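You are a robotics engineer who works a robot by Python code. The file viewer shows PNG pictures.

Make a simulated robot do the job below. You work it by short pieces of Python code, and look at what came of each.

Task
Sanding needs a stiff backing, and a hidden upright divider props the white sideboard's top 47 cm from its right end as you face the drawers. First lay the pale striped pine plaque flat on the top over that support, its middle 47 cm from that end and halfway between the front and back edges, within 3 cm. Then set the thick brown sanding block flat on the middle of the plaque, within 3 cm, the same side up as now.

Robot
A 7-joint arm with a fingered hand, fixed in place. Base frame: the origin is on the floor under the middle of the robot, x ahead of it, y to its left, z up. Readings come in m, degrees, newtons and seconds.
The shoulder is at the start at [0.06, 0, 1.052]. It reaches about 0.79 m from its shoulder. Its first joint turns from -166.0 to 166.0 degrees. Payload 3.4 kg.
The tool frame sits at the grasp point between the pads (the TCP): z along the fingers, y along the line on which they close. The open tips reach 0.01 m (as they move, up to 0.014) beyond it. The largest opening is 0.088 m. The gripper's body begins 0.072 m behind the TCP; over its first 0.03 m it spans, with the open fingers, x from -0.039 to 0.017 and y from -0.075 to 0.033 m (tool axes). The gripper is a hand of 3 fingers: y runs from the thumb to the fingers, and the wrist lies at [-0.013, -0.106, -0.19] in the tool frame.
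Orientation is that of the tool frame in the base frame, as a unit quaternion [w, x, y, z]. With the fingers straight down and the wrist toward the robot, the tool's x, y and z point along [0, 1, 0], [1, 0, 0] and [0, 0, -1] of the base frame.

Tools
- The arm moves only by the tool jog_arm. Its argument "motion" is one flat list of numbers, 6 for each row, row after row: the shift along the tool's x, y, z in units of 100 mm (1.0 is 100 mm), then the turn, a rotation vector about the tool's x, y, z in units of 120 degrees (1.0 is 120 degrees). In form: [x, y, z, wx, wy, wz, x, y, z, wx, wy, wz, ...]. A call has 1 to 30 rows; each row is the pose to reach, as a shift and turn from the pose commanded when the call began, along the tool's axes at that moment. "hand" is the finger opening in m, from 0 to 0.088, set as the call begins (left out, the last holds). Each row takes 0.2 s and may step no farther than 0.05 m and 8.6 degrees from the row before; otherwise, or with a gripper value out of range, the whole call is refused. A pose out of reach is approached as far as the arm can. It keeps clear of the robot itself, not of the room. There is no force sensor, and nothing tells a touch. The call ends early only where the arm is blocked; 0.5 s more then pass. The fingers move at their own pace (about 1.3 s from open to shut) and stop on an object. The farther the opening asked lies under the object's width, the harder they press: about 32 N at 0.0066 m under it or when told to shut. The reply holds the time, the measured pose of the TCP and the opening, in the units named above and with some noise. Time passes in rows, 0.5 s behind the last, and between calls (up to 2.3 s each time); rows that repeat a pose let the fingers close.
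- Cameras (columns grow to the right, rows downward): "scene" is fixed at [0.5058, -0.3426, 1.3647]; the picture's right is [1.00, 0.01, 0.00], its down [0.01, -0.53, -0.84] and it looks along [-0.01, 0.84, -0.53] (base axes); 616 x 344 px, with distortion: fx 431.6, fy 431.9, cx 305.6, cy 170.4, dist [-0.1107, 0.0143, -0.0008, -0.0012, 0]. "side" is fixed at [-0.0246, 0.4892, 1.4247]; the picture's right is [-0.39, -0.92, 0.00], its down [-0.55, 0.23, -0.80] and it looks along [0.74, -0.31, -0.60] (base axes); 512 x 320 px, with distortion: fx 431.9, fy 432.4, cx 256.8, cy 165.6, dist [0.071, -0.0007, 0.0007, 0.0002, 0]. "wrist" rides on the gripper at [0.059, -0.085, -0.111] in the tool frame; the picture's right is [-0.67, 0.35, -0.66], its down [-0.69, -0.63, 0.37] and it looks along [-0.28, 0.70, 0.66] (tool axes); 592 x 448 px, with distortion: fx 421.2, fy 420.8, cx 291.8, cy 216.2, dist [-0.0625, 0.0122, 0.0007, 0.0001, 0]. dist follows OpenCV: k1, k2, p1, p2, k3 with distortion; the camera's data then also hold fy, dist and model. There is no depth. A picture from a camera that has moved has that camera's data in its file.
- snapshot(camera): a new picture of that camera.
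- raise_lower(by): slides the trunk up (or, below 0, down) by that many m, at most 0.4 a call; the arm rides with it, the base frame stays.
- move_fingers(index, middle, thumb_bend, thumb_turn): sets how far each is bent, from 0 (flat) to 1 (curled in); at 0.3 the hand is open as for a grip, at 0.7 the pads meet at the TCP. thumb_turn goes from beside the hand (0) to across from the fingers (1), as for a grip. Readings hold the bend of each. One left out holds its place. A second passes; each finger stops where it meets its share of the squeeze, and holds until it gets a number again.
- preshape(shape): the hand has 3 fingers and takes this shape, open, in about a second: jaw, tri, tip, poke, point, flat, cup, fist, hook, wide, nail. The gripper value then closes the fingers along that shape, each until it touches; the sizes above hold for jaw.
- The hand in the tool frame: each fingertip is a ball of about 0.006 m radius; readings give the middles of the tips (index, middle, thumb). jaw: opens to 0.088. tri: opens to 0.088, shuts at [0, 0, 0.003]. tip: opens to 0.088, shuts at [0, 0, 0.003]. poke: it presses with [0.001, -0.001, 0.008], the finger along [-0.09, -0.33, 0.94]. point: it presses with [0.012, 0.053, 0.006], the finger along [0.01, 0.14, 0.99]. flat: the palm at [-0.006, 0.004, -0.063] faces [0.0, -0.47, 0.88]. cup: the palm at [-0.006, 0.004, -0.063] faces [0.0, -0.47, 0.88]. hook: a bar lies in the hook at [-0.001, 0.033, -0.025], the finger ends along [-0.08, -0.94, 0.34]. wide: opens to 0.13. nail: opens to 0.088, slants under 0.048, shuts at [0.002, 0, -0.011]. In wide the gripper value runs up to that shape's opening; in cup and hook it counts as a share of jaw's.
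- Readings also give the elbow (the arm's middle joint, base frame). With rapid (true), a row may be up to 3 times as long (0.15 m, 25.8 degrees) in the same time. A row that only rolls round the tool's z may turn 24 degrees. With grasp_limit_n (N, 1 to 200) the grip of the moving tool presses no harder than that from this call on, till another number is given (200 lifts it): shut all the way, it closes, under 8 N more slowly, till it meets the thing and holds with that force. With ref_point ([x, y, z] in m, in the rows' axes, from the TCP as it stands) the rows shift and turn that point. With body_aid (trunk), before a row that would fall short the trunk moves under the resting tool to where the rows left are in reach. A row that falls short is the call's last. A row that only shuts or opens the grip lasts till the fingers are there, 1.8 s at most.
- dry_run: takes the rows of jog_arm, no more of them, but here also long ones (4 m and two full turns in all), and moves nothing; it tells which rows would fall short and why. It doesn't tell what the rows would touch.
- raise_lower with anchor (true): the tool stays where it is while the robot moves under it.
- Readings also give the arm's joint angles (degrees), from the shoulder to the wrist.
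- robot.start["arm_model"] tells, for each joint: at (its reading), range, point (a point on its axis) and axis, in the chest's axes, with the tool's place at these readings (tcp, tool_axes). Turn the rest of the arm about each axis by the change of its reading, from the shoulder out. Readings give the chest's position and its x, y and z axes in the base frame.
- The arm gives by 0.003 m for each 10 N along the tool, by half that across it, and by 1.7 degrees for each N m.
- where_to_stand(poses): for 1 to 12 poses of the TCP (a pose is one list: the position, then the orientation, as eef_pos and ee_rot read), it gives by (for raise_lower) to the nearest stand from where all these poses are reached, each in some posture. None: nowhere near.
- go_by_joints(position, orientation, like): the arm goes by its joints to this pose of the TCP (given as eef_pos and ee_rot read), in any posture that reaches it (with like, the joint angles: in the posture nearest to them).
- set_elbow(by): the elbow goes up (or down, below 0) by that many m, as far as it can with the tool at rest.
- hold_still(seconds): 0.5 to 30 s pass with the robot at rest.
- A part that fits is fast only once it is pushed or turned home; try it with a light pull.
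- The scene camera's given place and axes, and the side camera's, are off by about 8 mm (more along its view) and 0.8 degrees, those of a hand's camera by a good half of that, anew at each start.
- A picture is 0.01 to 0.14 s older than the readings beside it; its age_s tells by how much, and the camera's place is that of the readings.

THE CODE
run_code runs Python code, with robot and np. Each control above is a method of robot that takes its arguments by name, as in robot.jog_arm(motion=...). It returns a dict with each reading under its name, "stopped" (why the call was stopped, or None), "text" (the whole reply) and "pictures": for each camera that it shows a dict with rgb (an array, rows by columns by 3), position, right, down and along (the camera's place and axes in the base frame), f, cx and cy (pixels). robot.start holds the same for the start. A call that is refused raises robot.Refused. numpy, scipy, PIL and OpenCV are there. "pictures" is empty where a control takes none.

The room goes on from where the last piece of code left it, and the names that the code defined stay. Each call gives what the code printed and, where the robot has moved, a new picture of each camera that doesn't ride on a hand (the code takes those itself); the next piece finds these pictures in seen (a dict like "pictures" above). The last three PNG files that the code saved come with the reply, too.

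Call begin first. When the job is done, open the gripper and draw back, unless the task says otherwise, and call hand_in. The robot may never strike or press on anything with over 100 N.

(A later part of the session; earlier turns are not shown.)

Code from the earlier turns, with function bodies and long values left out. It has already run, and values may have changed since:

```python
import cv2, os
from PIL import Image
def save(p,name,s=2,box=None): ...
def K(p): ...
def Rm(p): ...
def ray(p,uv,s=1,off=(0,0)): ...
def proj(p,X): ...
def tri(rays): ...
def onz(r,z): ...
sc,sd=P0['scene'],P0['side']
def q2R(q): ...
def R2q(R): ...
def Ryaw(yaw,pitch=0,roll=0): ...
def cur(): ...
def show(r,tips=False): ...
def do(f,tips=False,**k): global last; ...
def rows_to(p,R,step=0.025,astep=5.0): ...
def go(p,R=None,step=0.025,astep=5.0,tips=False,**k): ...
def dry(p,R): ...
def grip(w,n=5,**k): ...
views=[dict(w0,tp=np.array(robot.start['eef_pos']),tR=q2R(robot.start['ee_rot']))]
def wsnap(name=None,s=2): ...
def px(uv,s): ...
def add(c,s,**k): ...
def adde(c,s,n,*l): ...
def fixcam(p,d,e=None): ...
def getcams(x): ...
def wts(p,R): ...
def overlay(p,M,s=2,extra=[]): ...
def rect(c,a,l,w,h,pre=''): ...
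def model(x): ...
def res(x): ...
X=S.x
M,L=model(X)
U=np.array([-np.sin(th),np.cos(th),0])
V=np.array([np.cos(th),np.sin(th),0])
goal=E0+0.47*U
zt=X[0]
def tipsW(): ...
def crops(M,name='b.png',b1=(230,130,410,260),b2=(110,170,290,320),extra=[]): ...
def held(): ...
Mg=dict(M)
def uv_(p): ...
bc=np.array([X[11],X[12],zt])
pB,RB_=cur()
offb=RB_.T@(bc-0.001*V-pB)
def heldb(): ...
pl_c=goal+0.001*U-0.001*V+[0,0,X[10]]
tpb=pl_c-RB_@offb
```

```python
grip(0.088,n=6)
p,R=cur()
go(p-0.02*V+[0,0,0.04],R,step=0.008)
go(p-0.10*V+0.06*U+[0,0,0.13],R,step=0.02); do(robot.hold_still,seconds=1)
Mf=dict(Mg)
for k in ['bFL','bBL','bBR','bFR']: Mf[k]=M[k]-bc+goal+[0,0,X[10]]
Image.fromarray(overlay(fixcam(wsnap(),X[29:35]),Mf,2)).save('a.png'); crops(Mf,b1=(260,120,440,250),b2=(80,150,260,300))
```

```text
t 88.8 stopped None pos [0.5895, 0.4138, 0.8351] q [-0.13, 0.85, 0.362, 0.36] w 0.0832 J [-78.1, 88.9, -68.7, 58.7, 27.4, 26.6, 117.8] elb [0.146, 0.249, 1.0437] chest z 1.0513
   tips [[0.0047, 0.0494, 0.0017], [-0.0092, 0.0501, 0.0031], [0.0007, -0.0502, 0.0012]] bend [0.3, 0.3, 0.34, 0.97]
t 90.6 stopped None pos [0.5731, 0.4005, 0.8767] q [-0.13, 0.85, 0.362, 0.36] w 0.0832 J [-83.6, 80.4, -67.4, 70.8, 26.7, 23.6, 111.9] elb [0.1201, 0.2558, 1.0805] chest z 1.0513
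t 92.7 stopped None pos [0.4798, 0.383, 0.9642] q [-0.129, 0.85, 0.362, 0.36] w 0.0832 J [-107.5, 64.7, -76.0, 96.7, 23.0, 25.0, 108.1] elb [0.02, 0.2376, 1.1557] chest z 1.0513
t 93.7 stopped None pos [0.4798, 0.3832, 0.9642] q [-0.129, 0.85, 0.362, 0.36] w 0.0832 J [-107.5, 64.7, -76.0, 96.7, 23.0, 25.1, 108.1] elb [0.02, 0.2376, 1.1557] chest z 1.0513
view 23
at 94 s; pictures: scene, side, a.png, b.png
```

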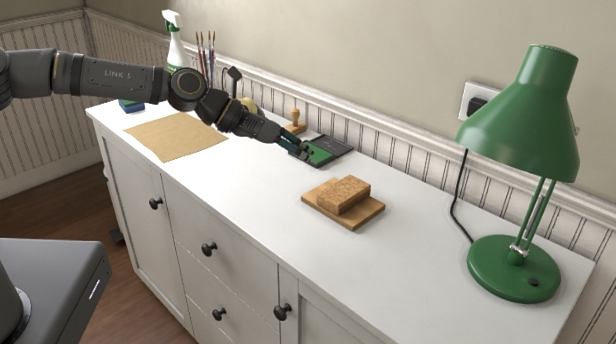

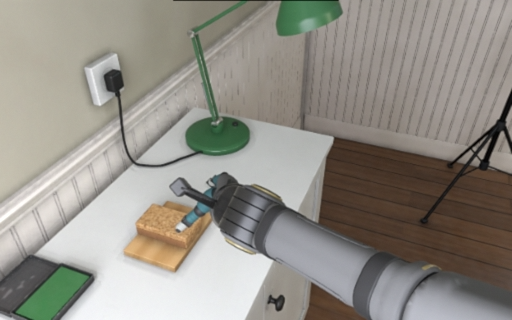

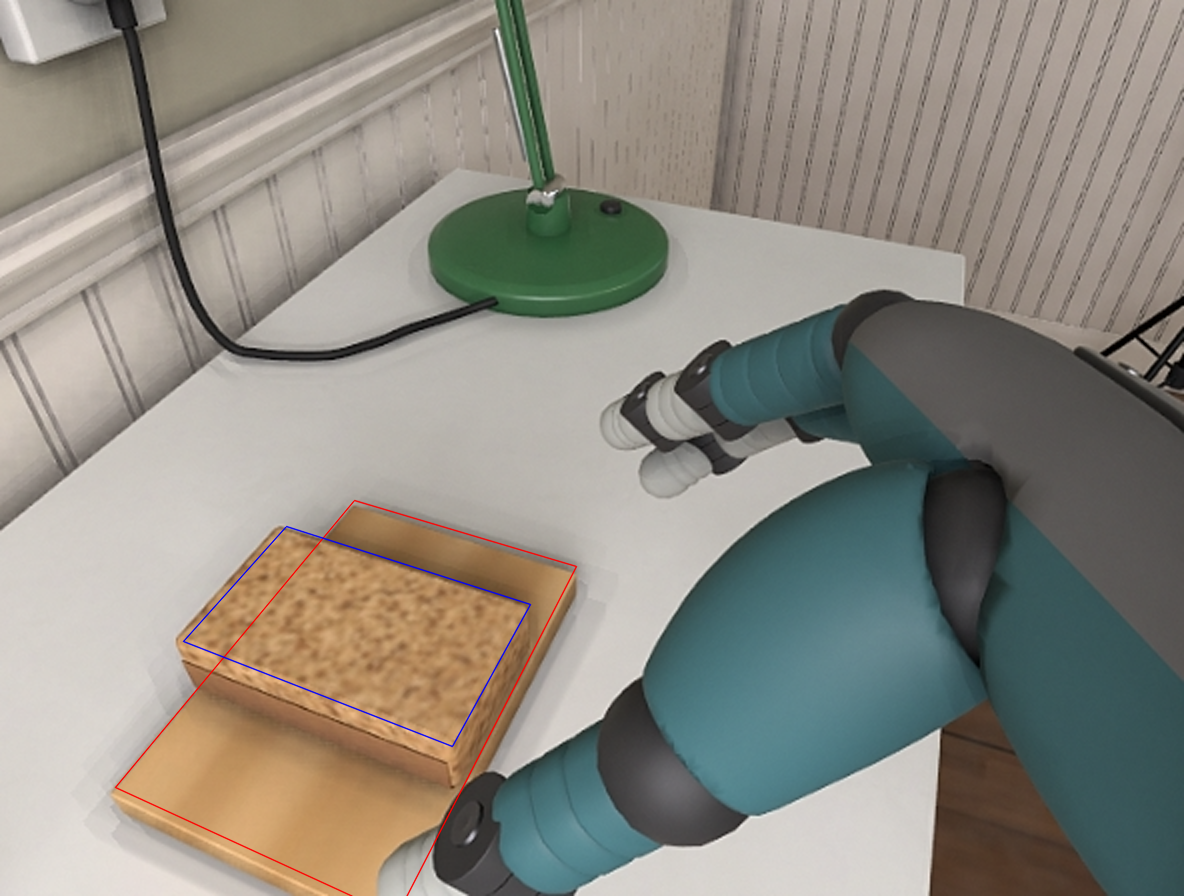

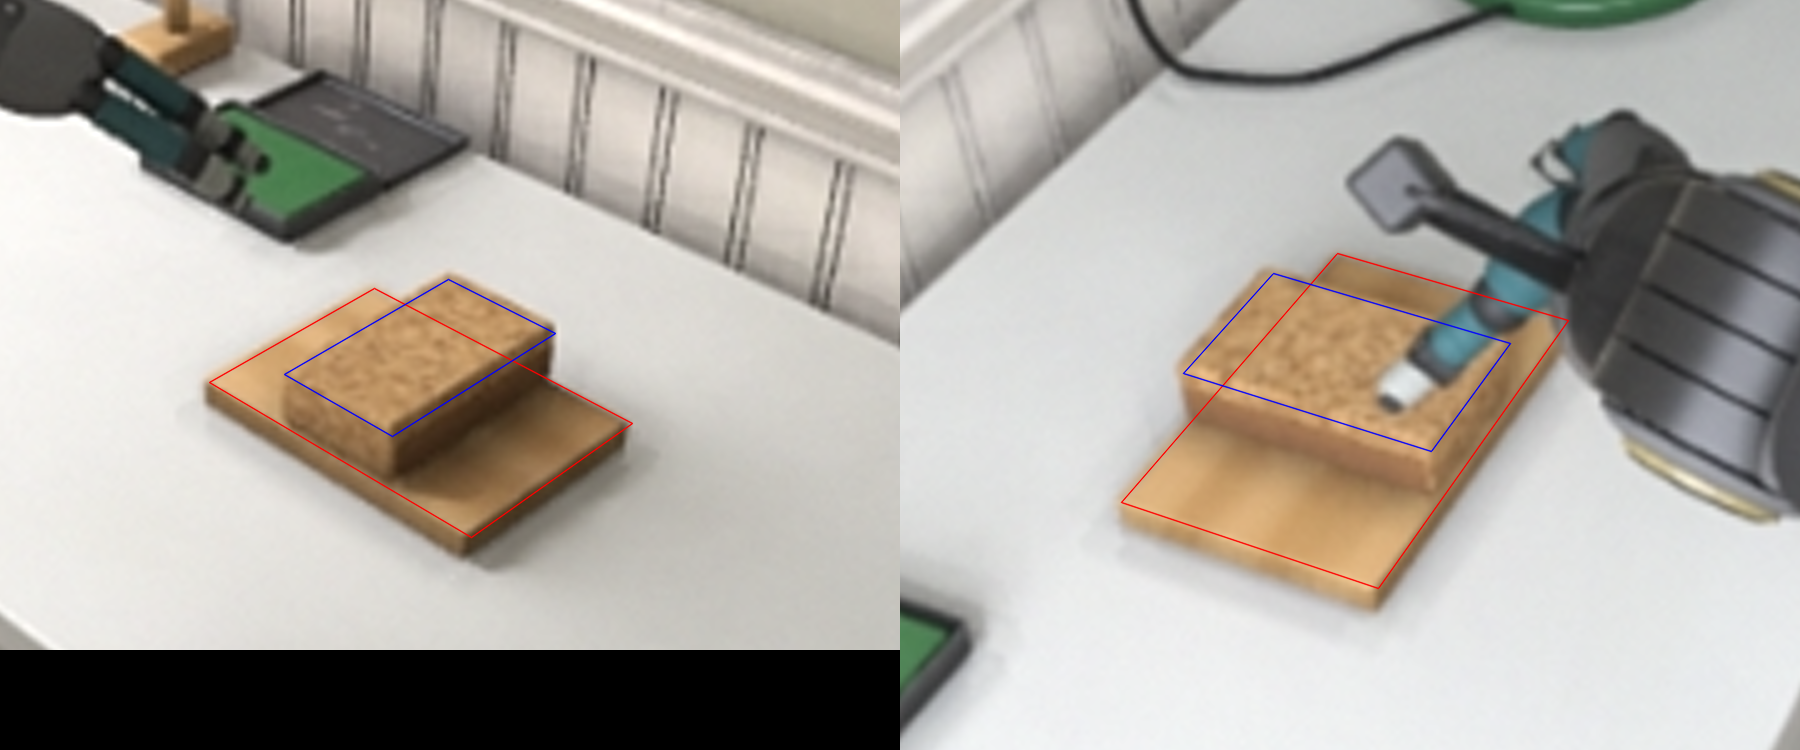

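```python
c=fixcam(views[23],X[29:35])
RBk=onz(ray(c,(457,168),2),zt); RFk=onz(ray(c,(965,255),2),zt); Bk=onz(ray(c,(0,530),2),zt); Fk=onz(ray(c,(930,895),2),zt)
Pk=[onz(ray(c,u,2),zt+X[10]) for u in [(113,793),(577,572)]]; Kk=[onz(ray(c,u,2),zt+X[10]+X[16]) for u in [(178,640),(281,527),(531,606),(452,748)]]
def dline(p,a,b): t=(b-a)[:2]/np.linalg.norm((b-a)[:2]); d=(p-a)[:2]; return abs(t[0]*d[1]-t[1]*d[0])
pm=np.mean(Pk,0); km=np.mean(Kk,0)
print('plaque: from right end',dline(pm,RBk,RFk),'front',dline(pm,RFk,Fk),'back',dline(pm,RBk,Bk),'| block off plaque middle',np.linalg.norm((km-pm)[:2]))
go([0.40,0.27,1.03],Ryaw(-20,0,20),step=0.02,astep=4); do(robot.hold_still,seconds=3)
now=robot.snapshot(camera='scene')['pictures']['scene']
Image.fromarray(cv2.resize(np.vstack([sc['rgb'],now['rgb']]),None,fx=2,fy=2,interpolation=cv2.INTER_CUBIC)).save('a.png')
crops(Mf,b1=(260,120,440,250),b2=(80,150,260,300))
```

```text
plaque: from right end 0.46377637401092975 front 0.20590325000781737 back 0.20872419182800075 | block off plaque middle 0.002522703451208391
t 96.9 stopped None pos [0.4004, 0.2698, 1.0306] q [-0.101, 0.805, 0.567, 0.142] w 0.0832 J [-115.3, -6.4, -65.6, 119.0, -52.0, 43.3, 107.7] elb [0.0942, 0.0013, 1.3122] chest z 1.0511
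t 99.9 stopped None pos [0.4004, 0.2698, 1.0305] q [-0.101, 0.806, 0.566, 0.142] w 0.0832 J [-115.4, -6.3, -65.7, 119.0, -51.9, 43.3, 107.7] elb [0.0923, 0.002, 1.3104] chest z 1.0511
at 100 s; pictures: scene, side, a.png, b.png
```

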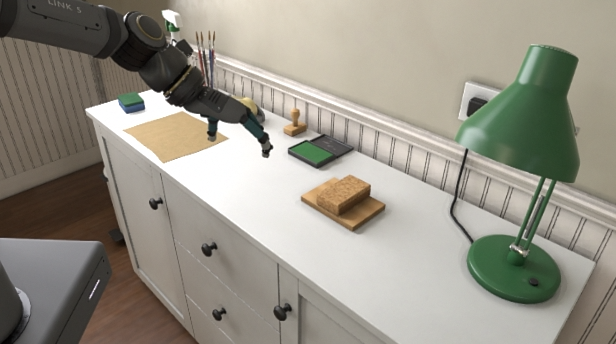

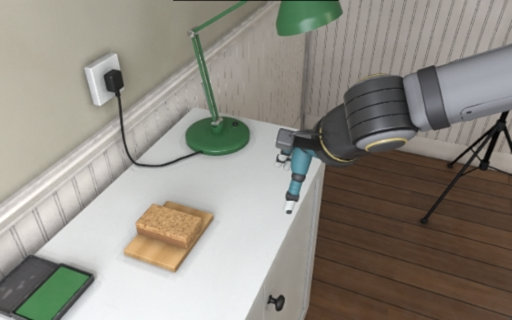

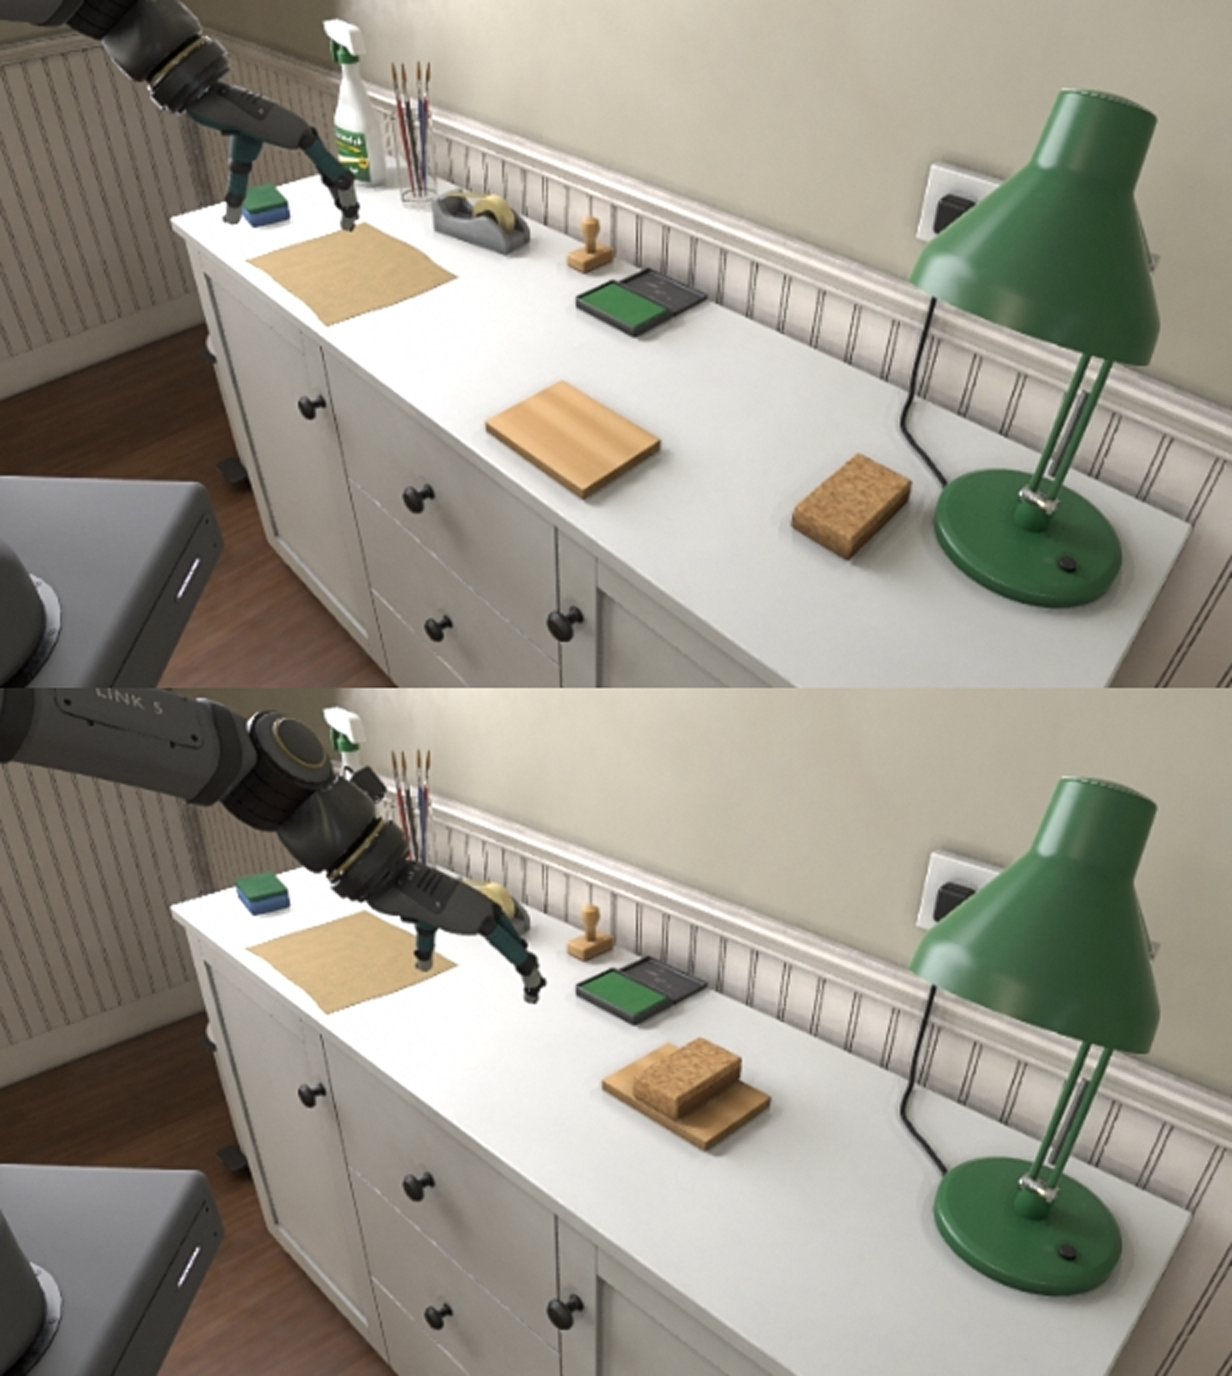

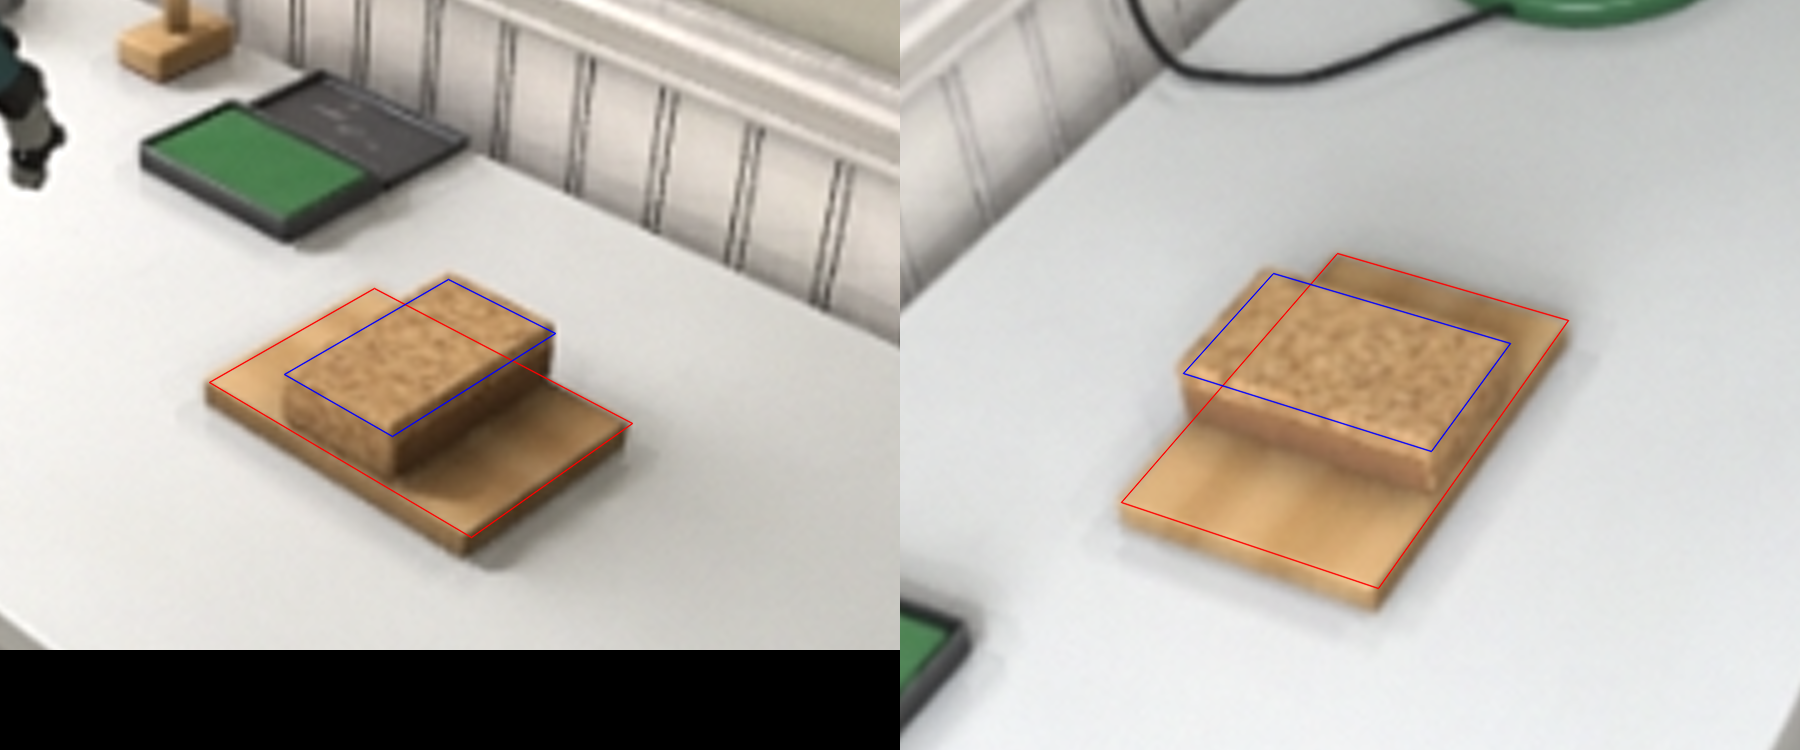

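Request:
hand_in()

```text
Handed in.
```

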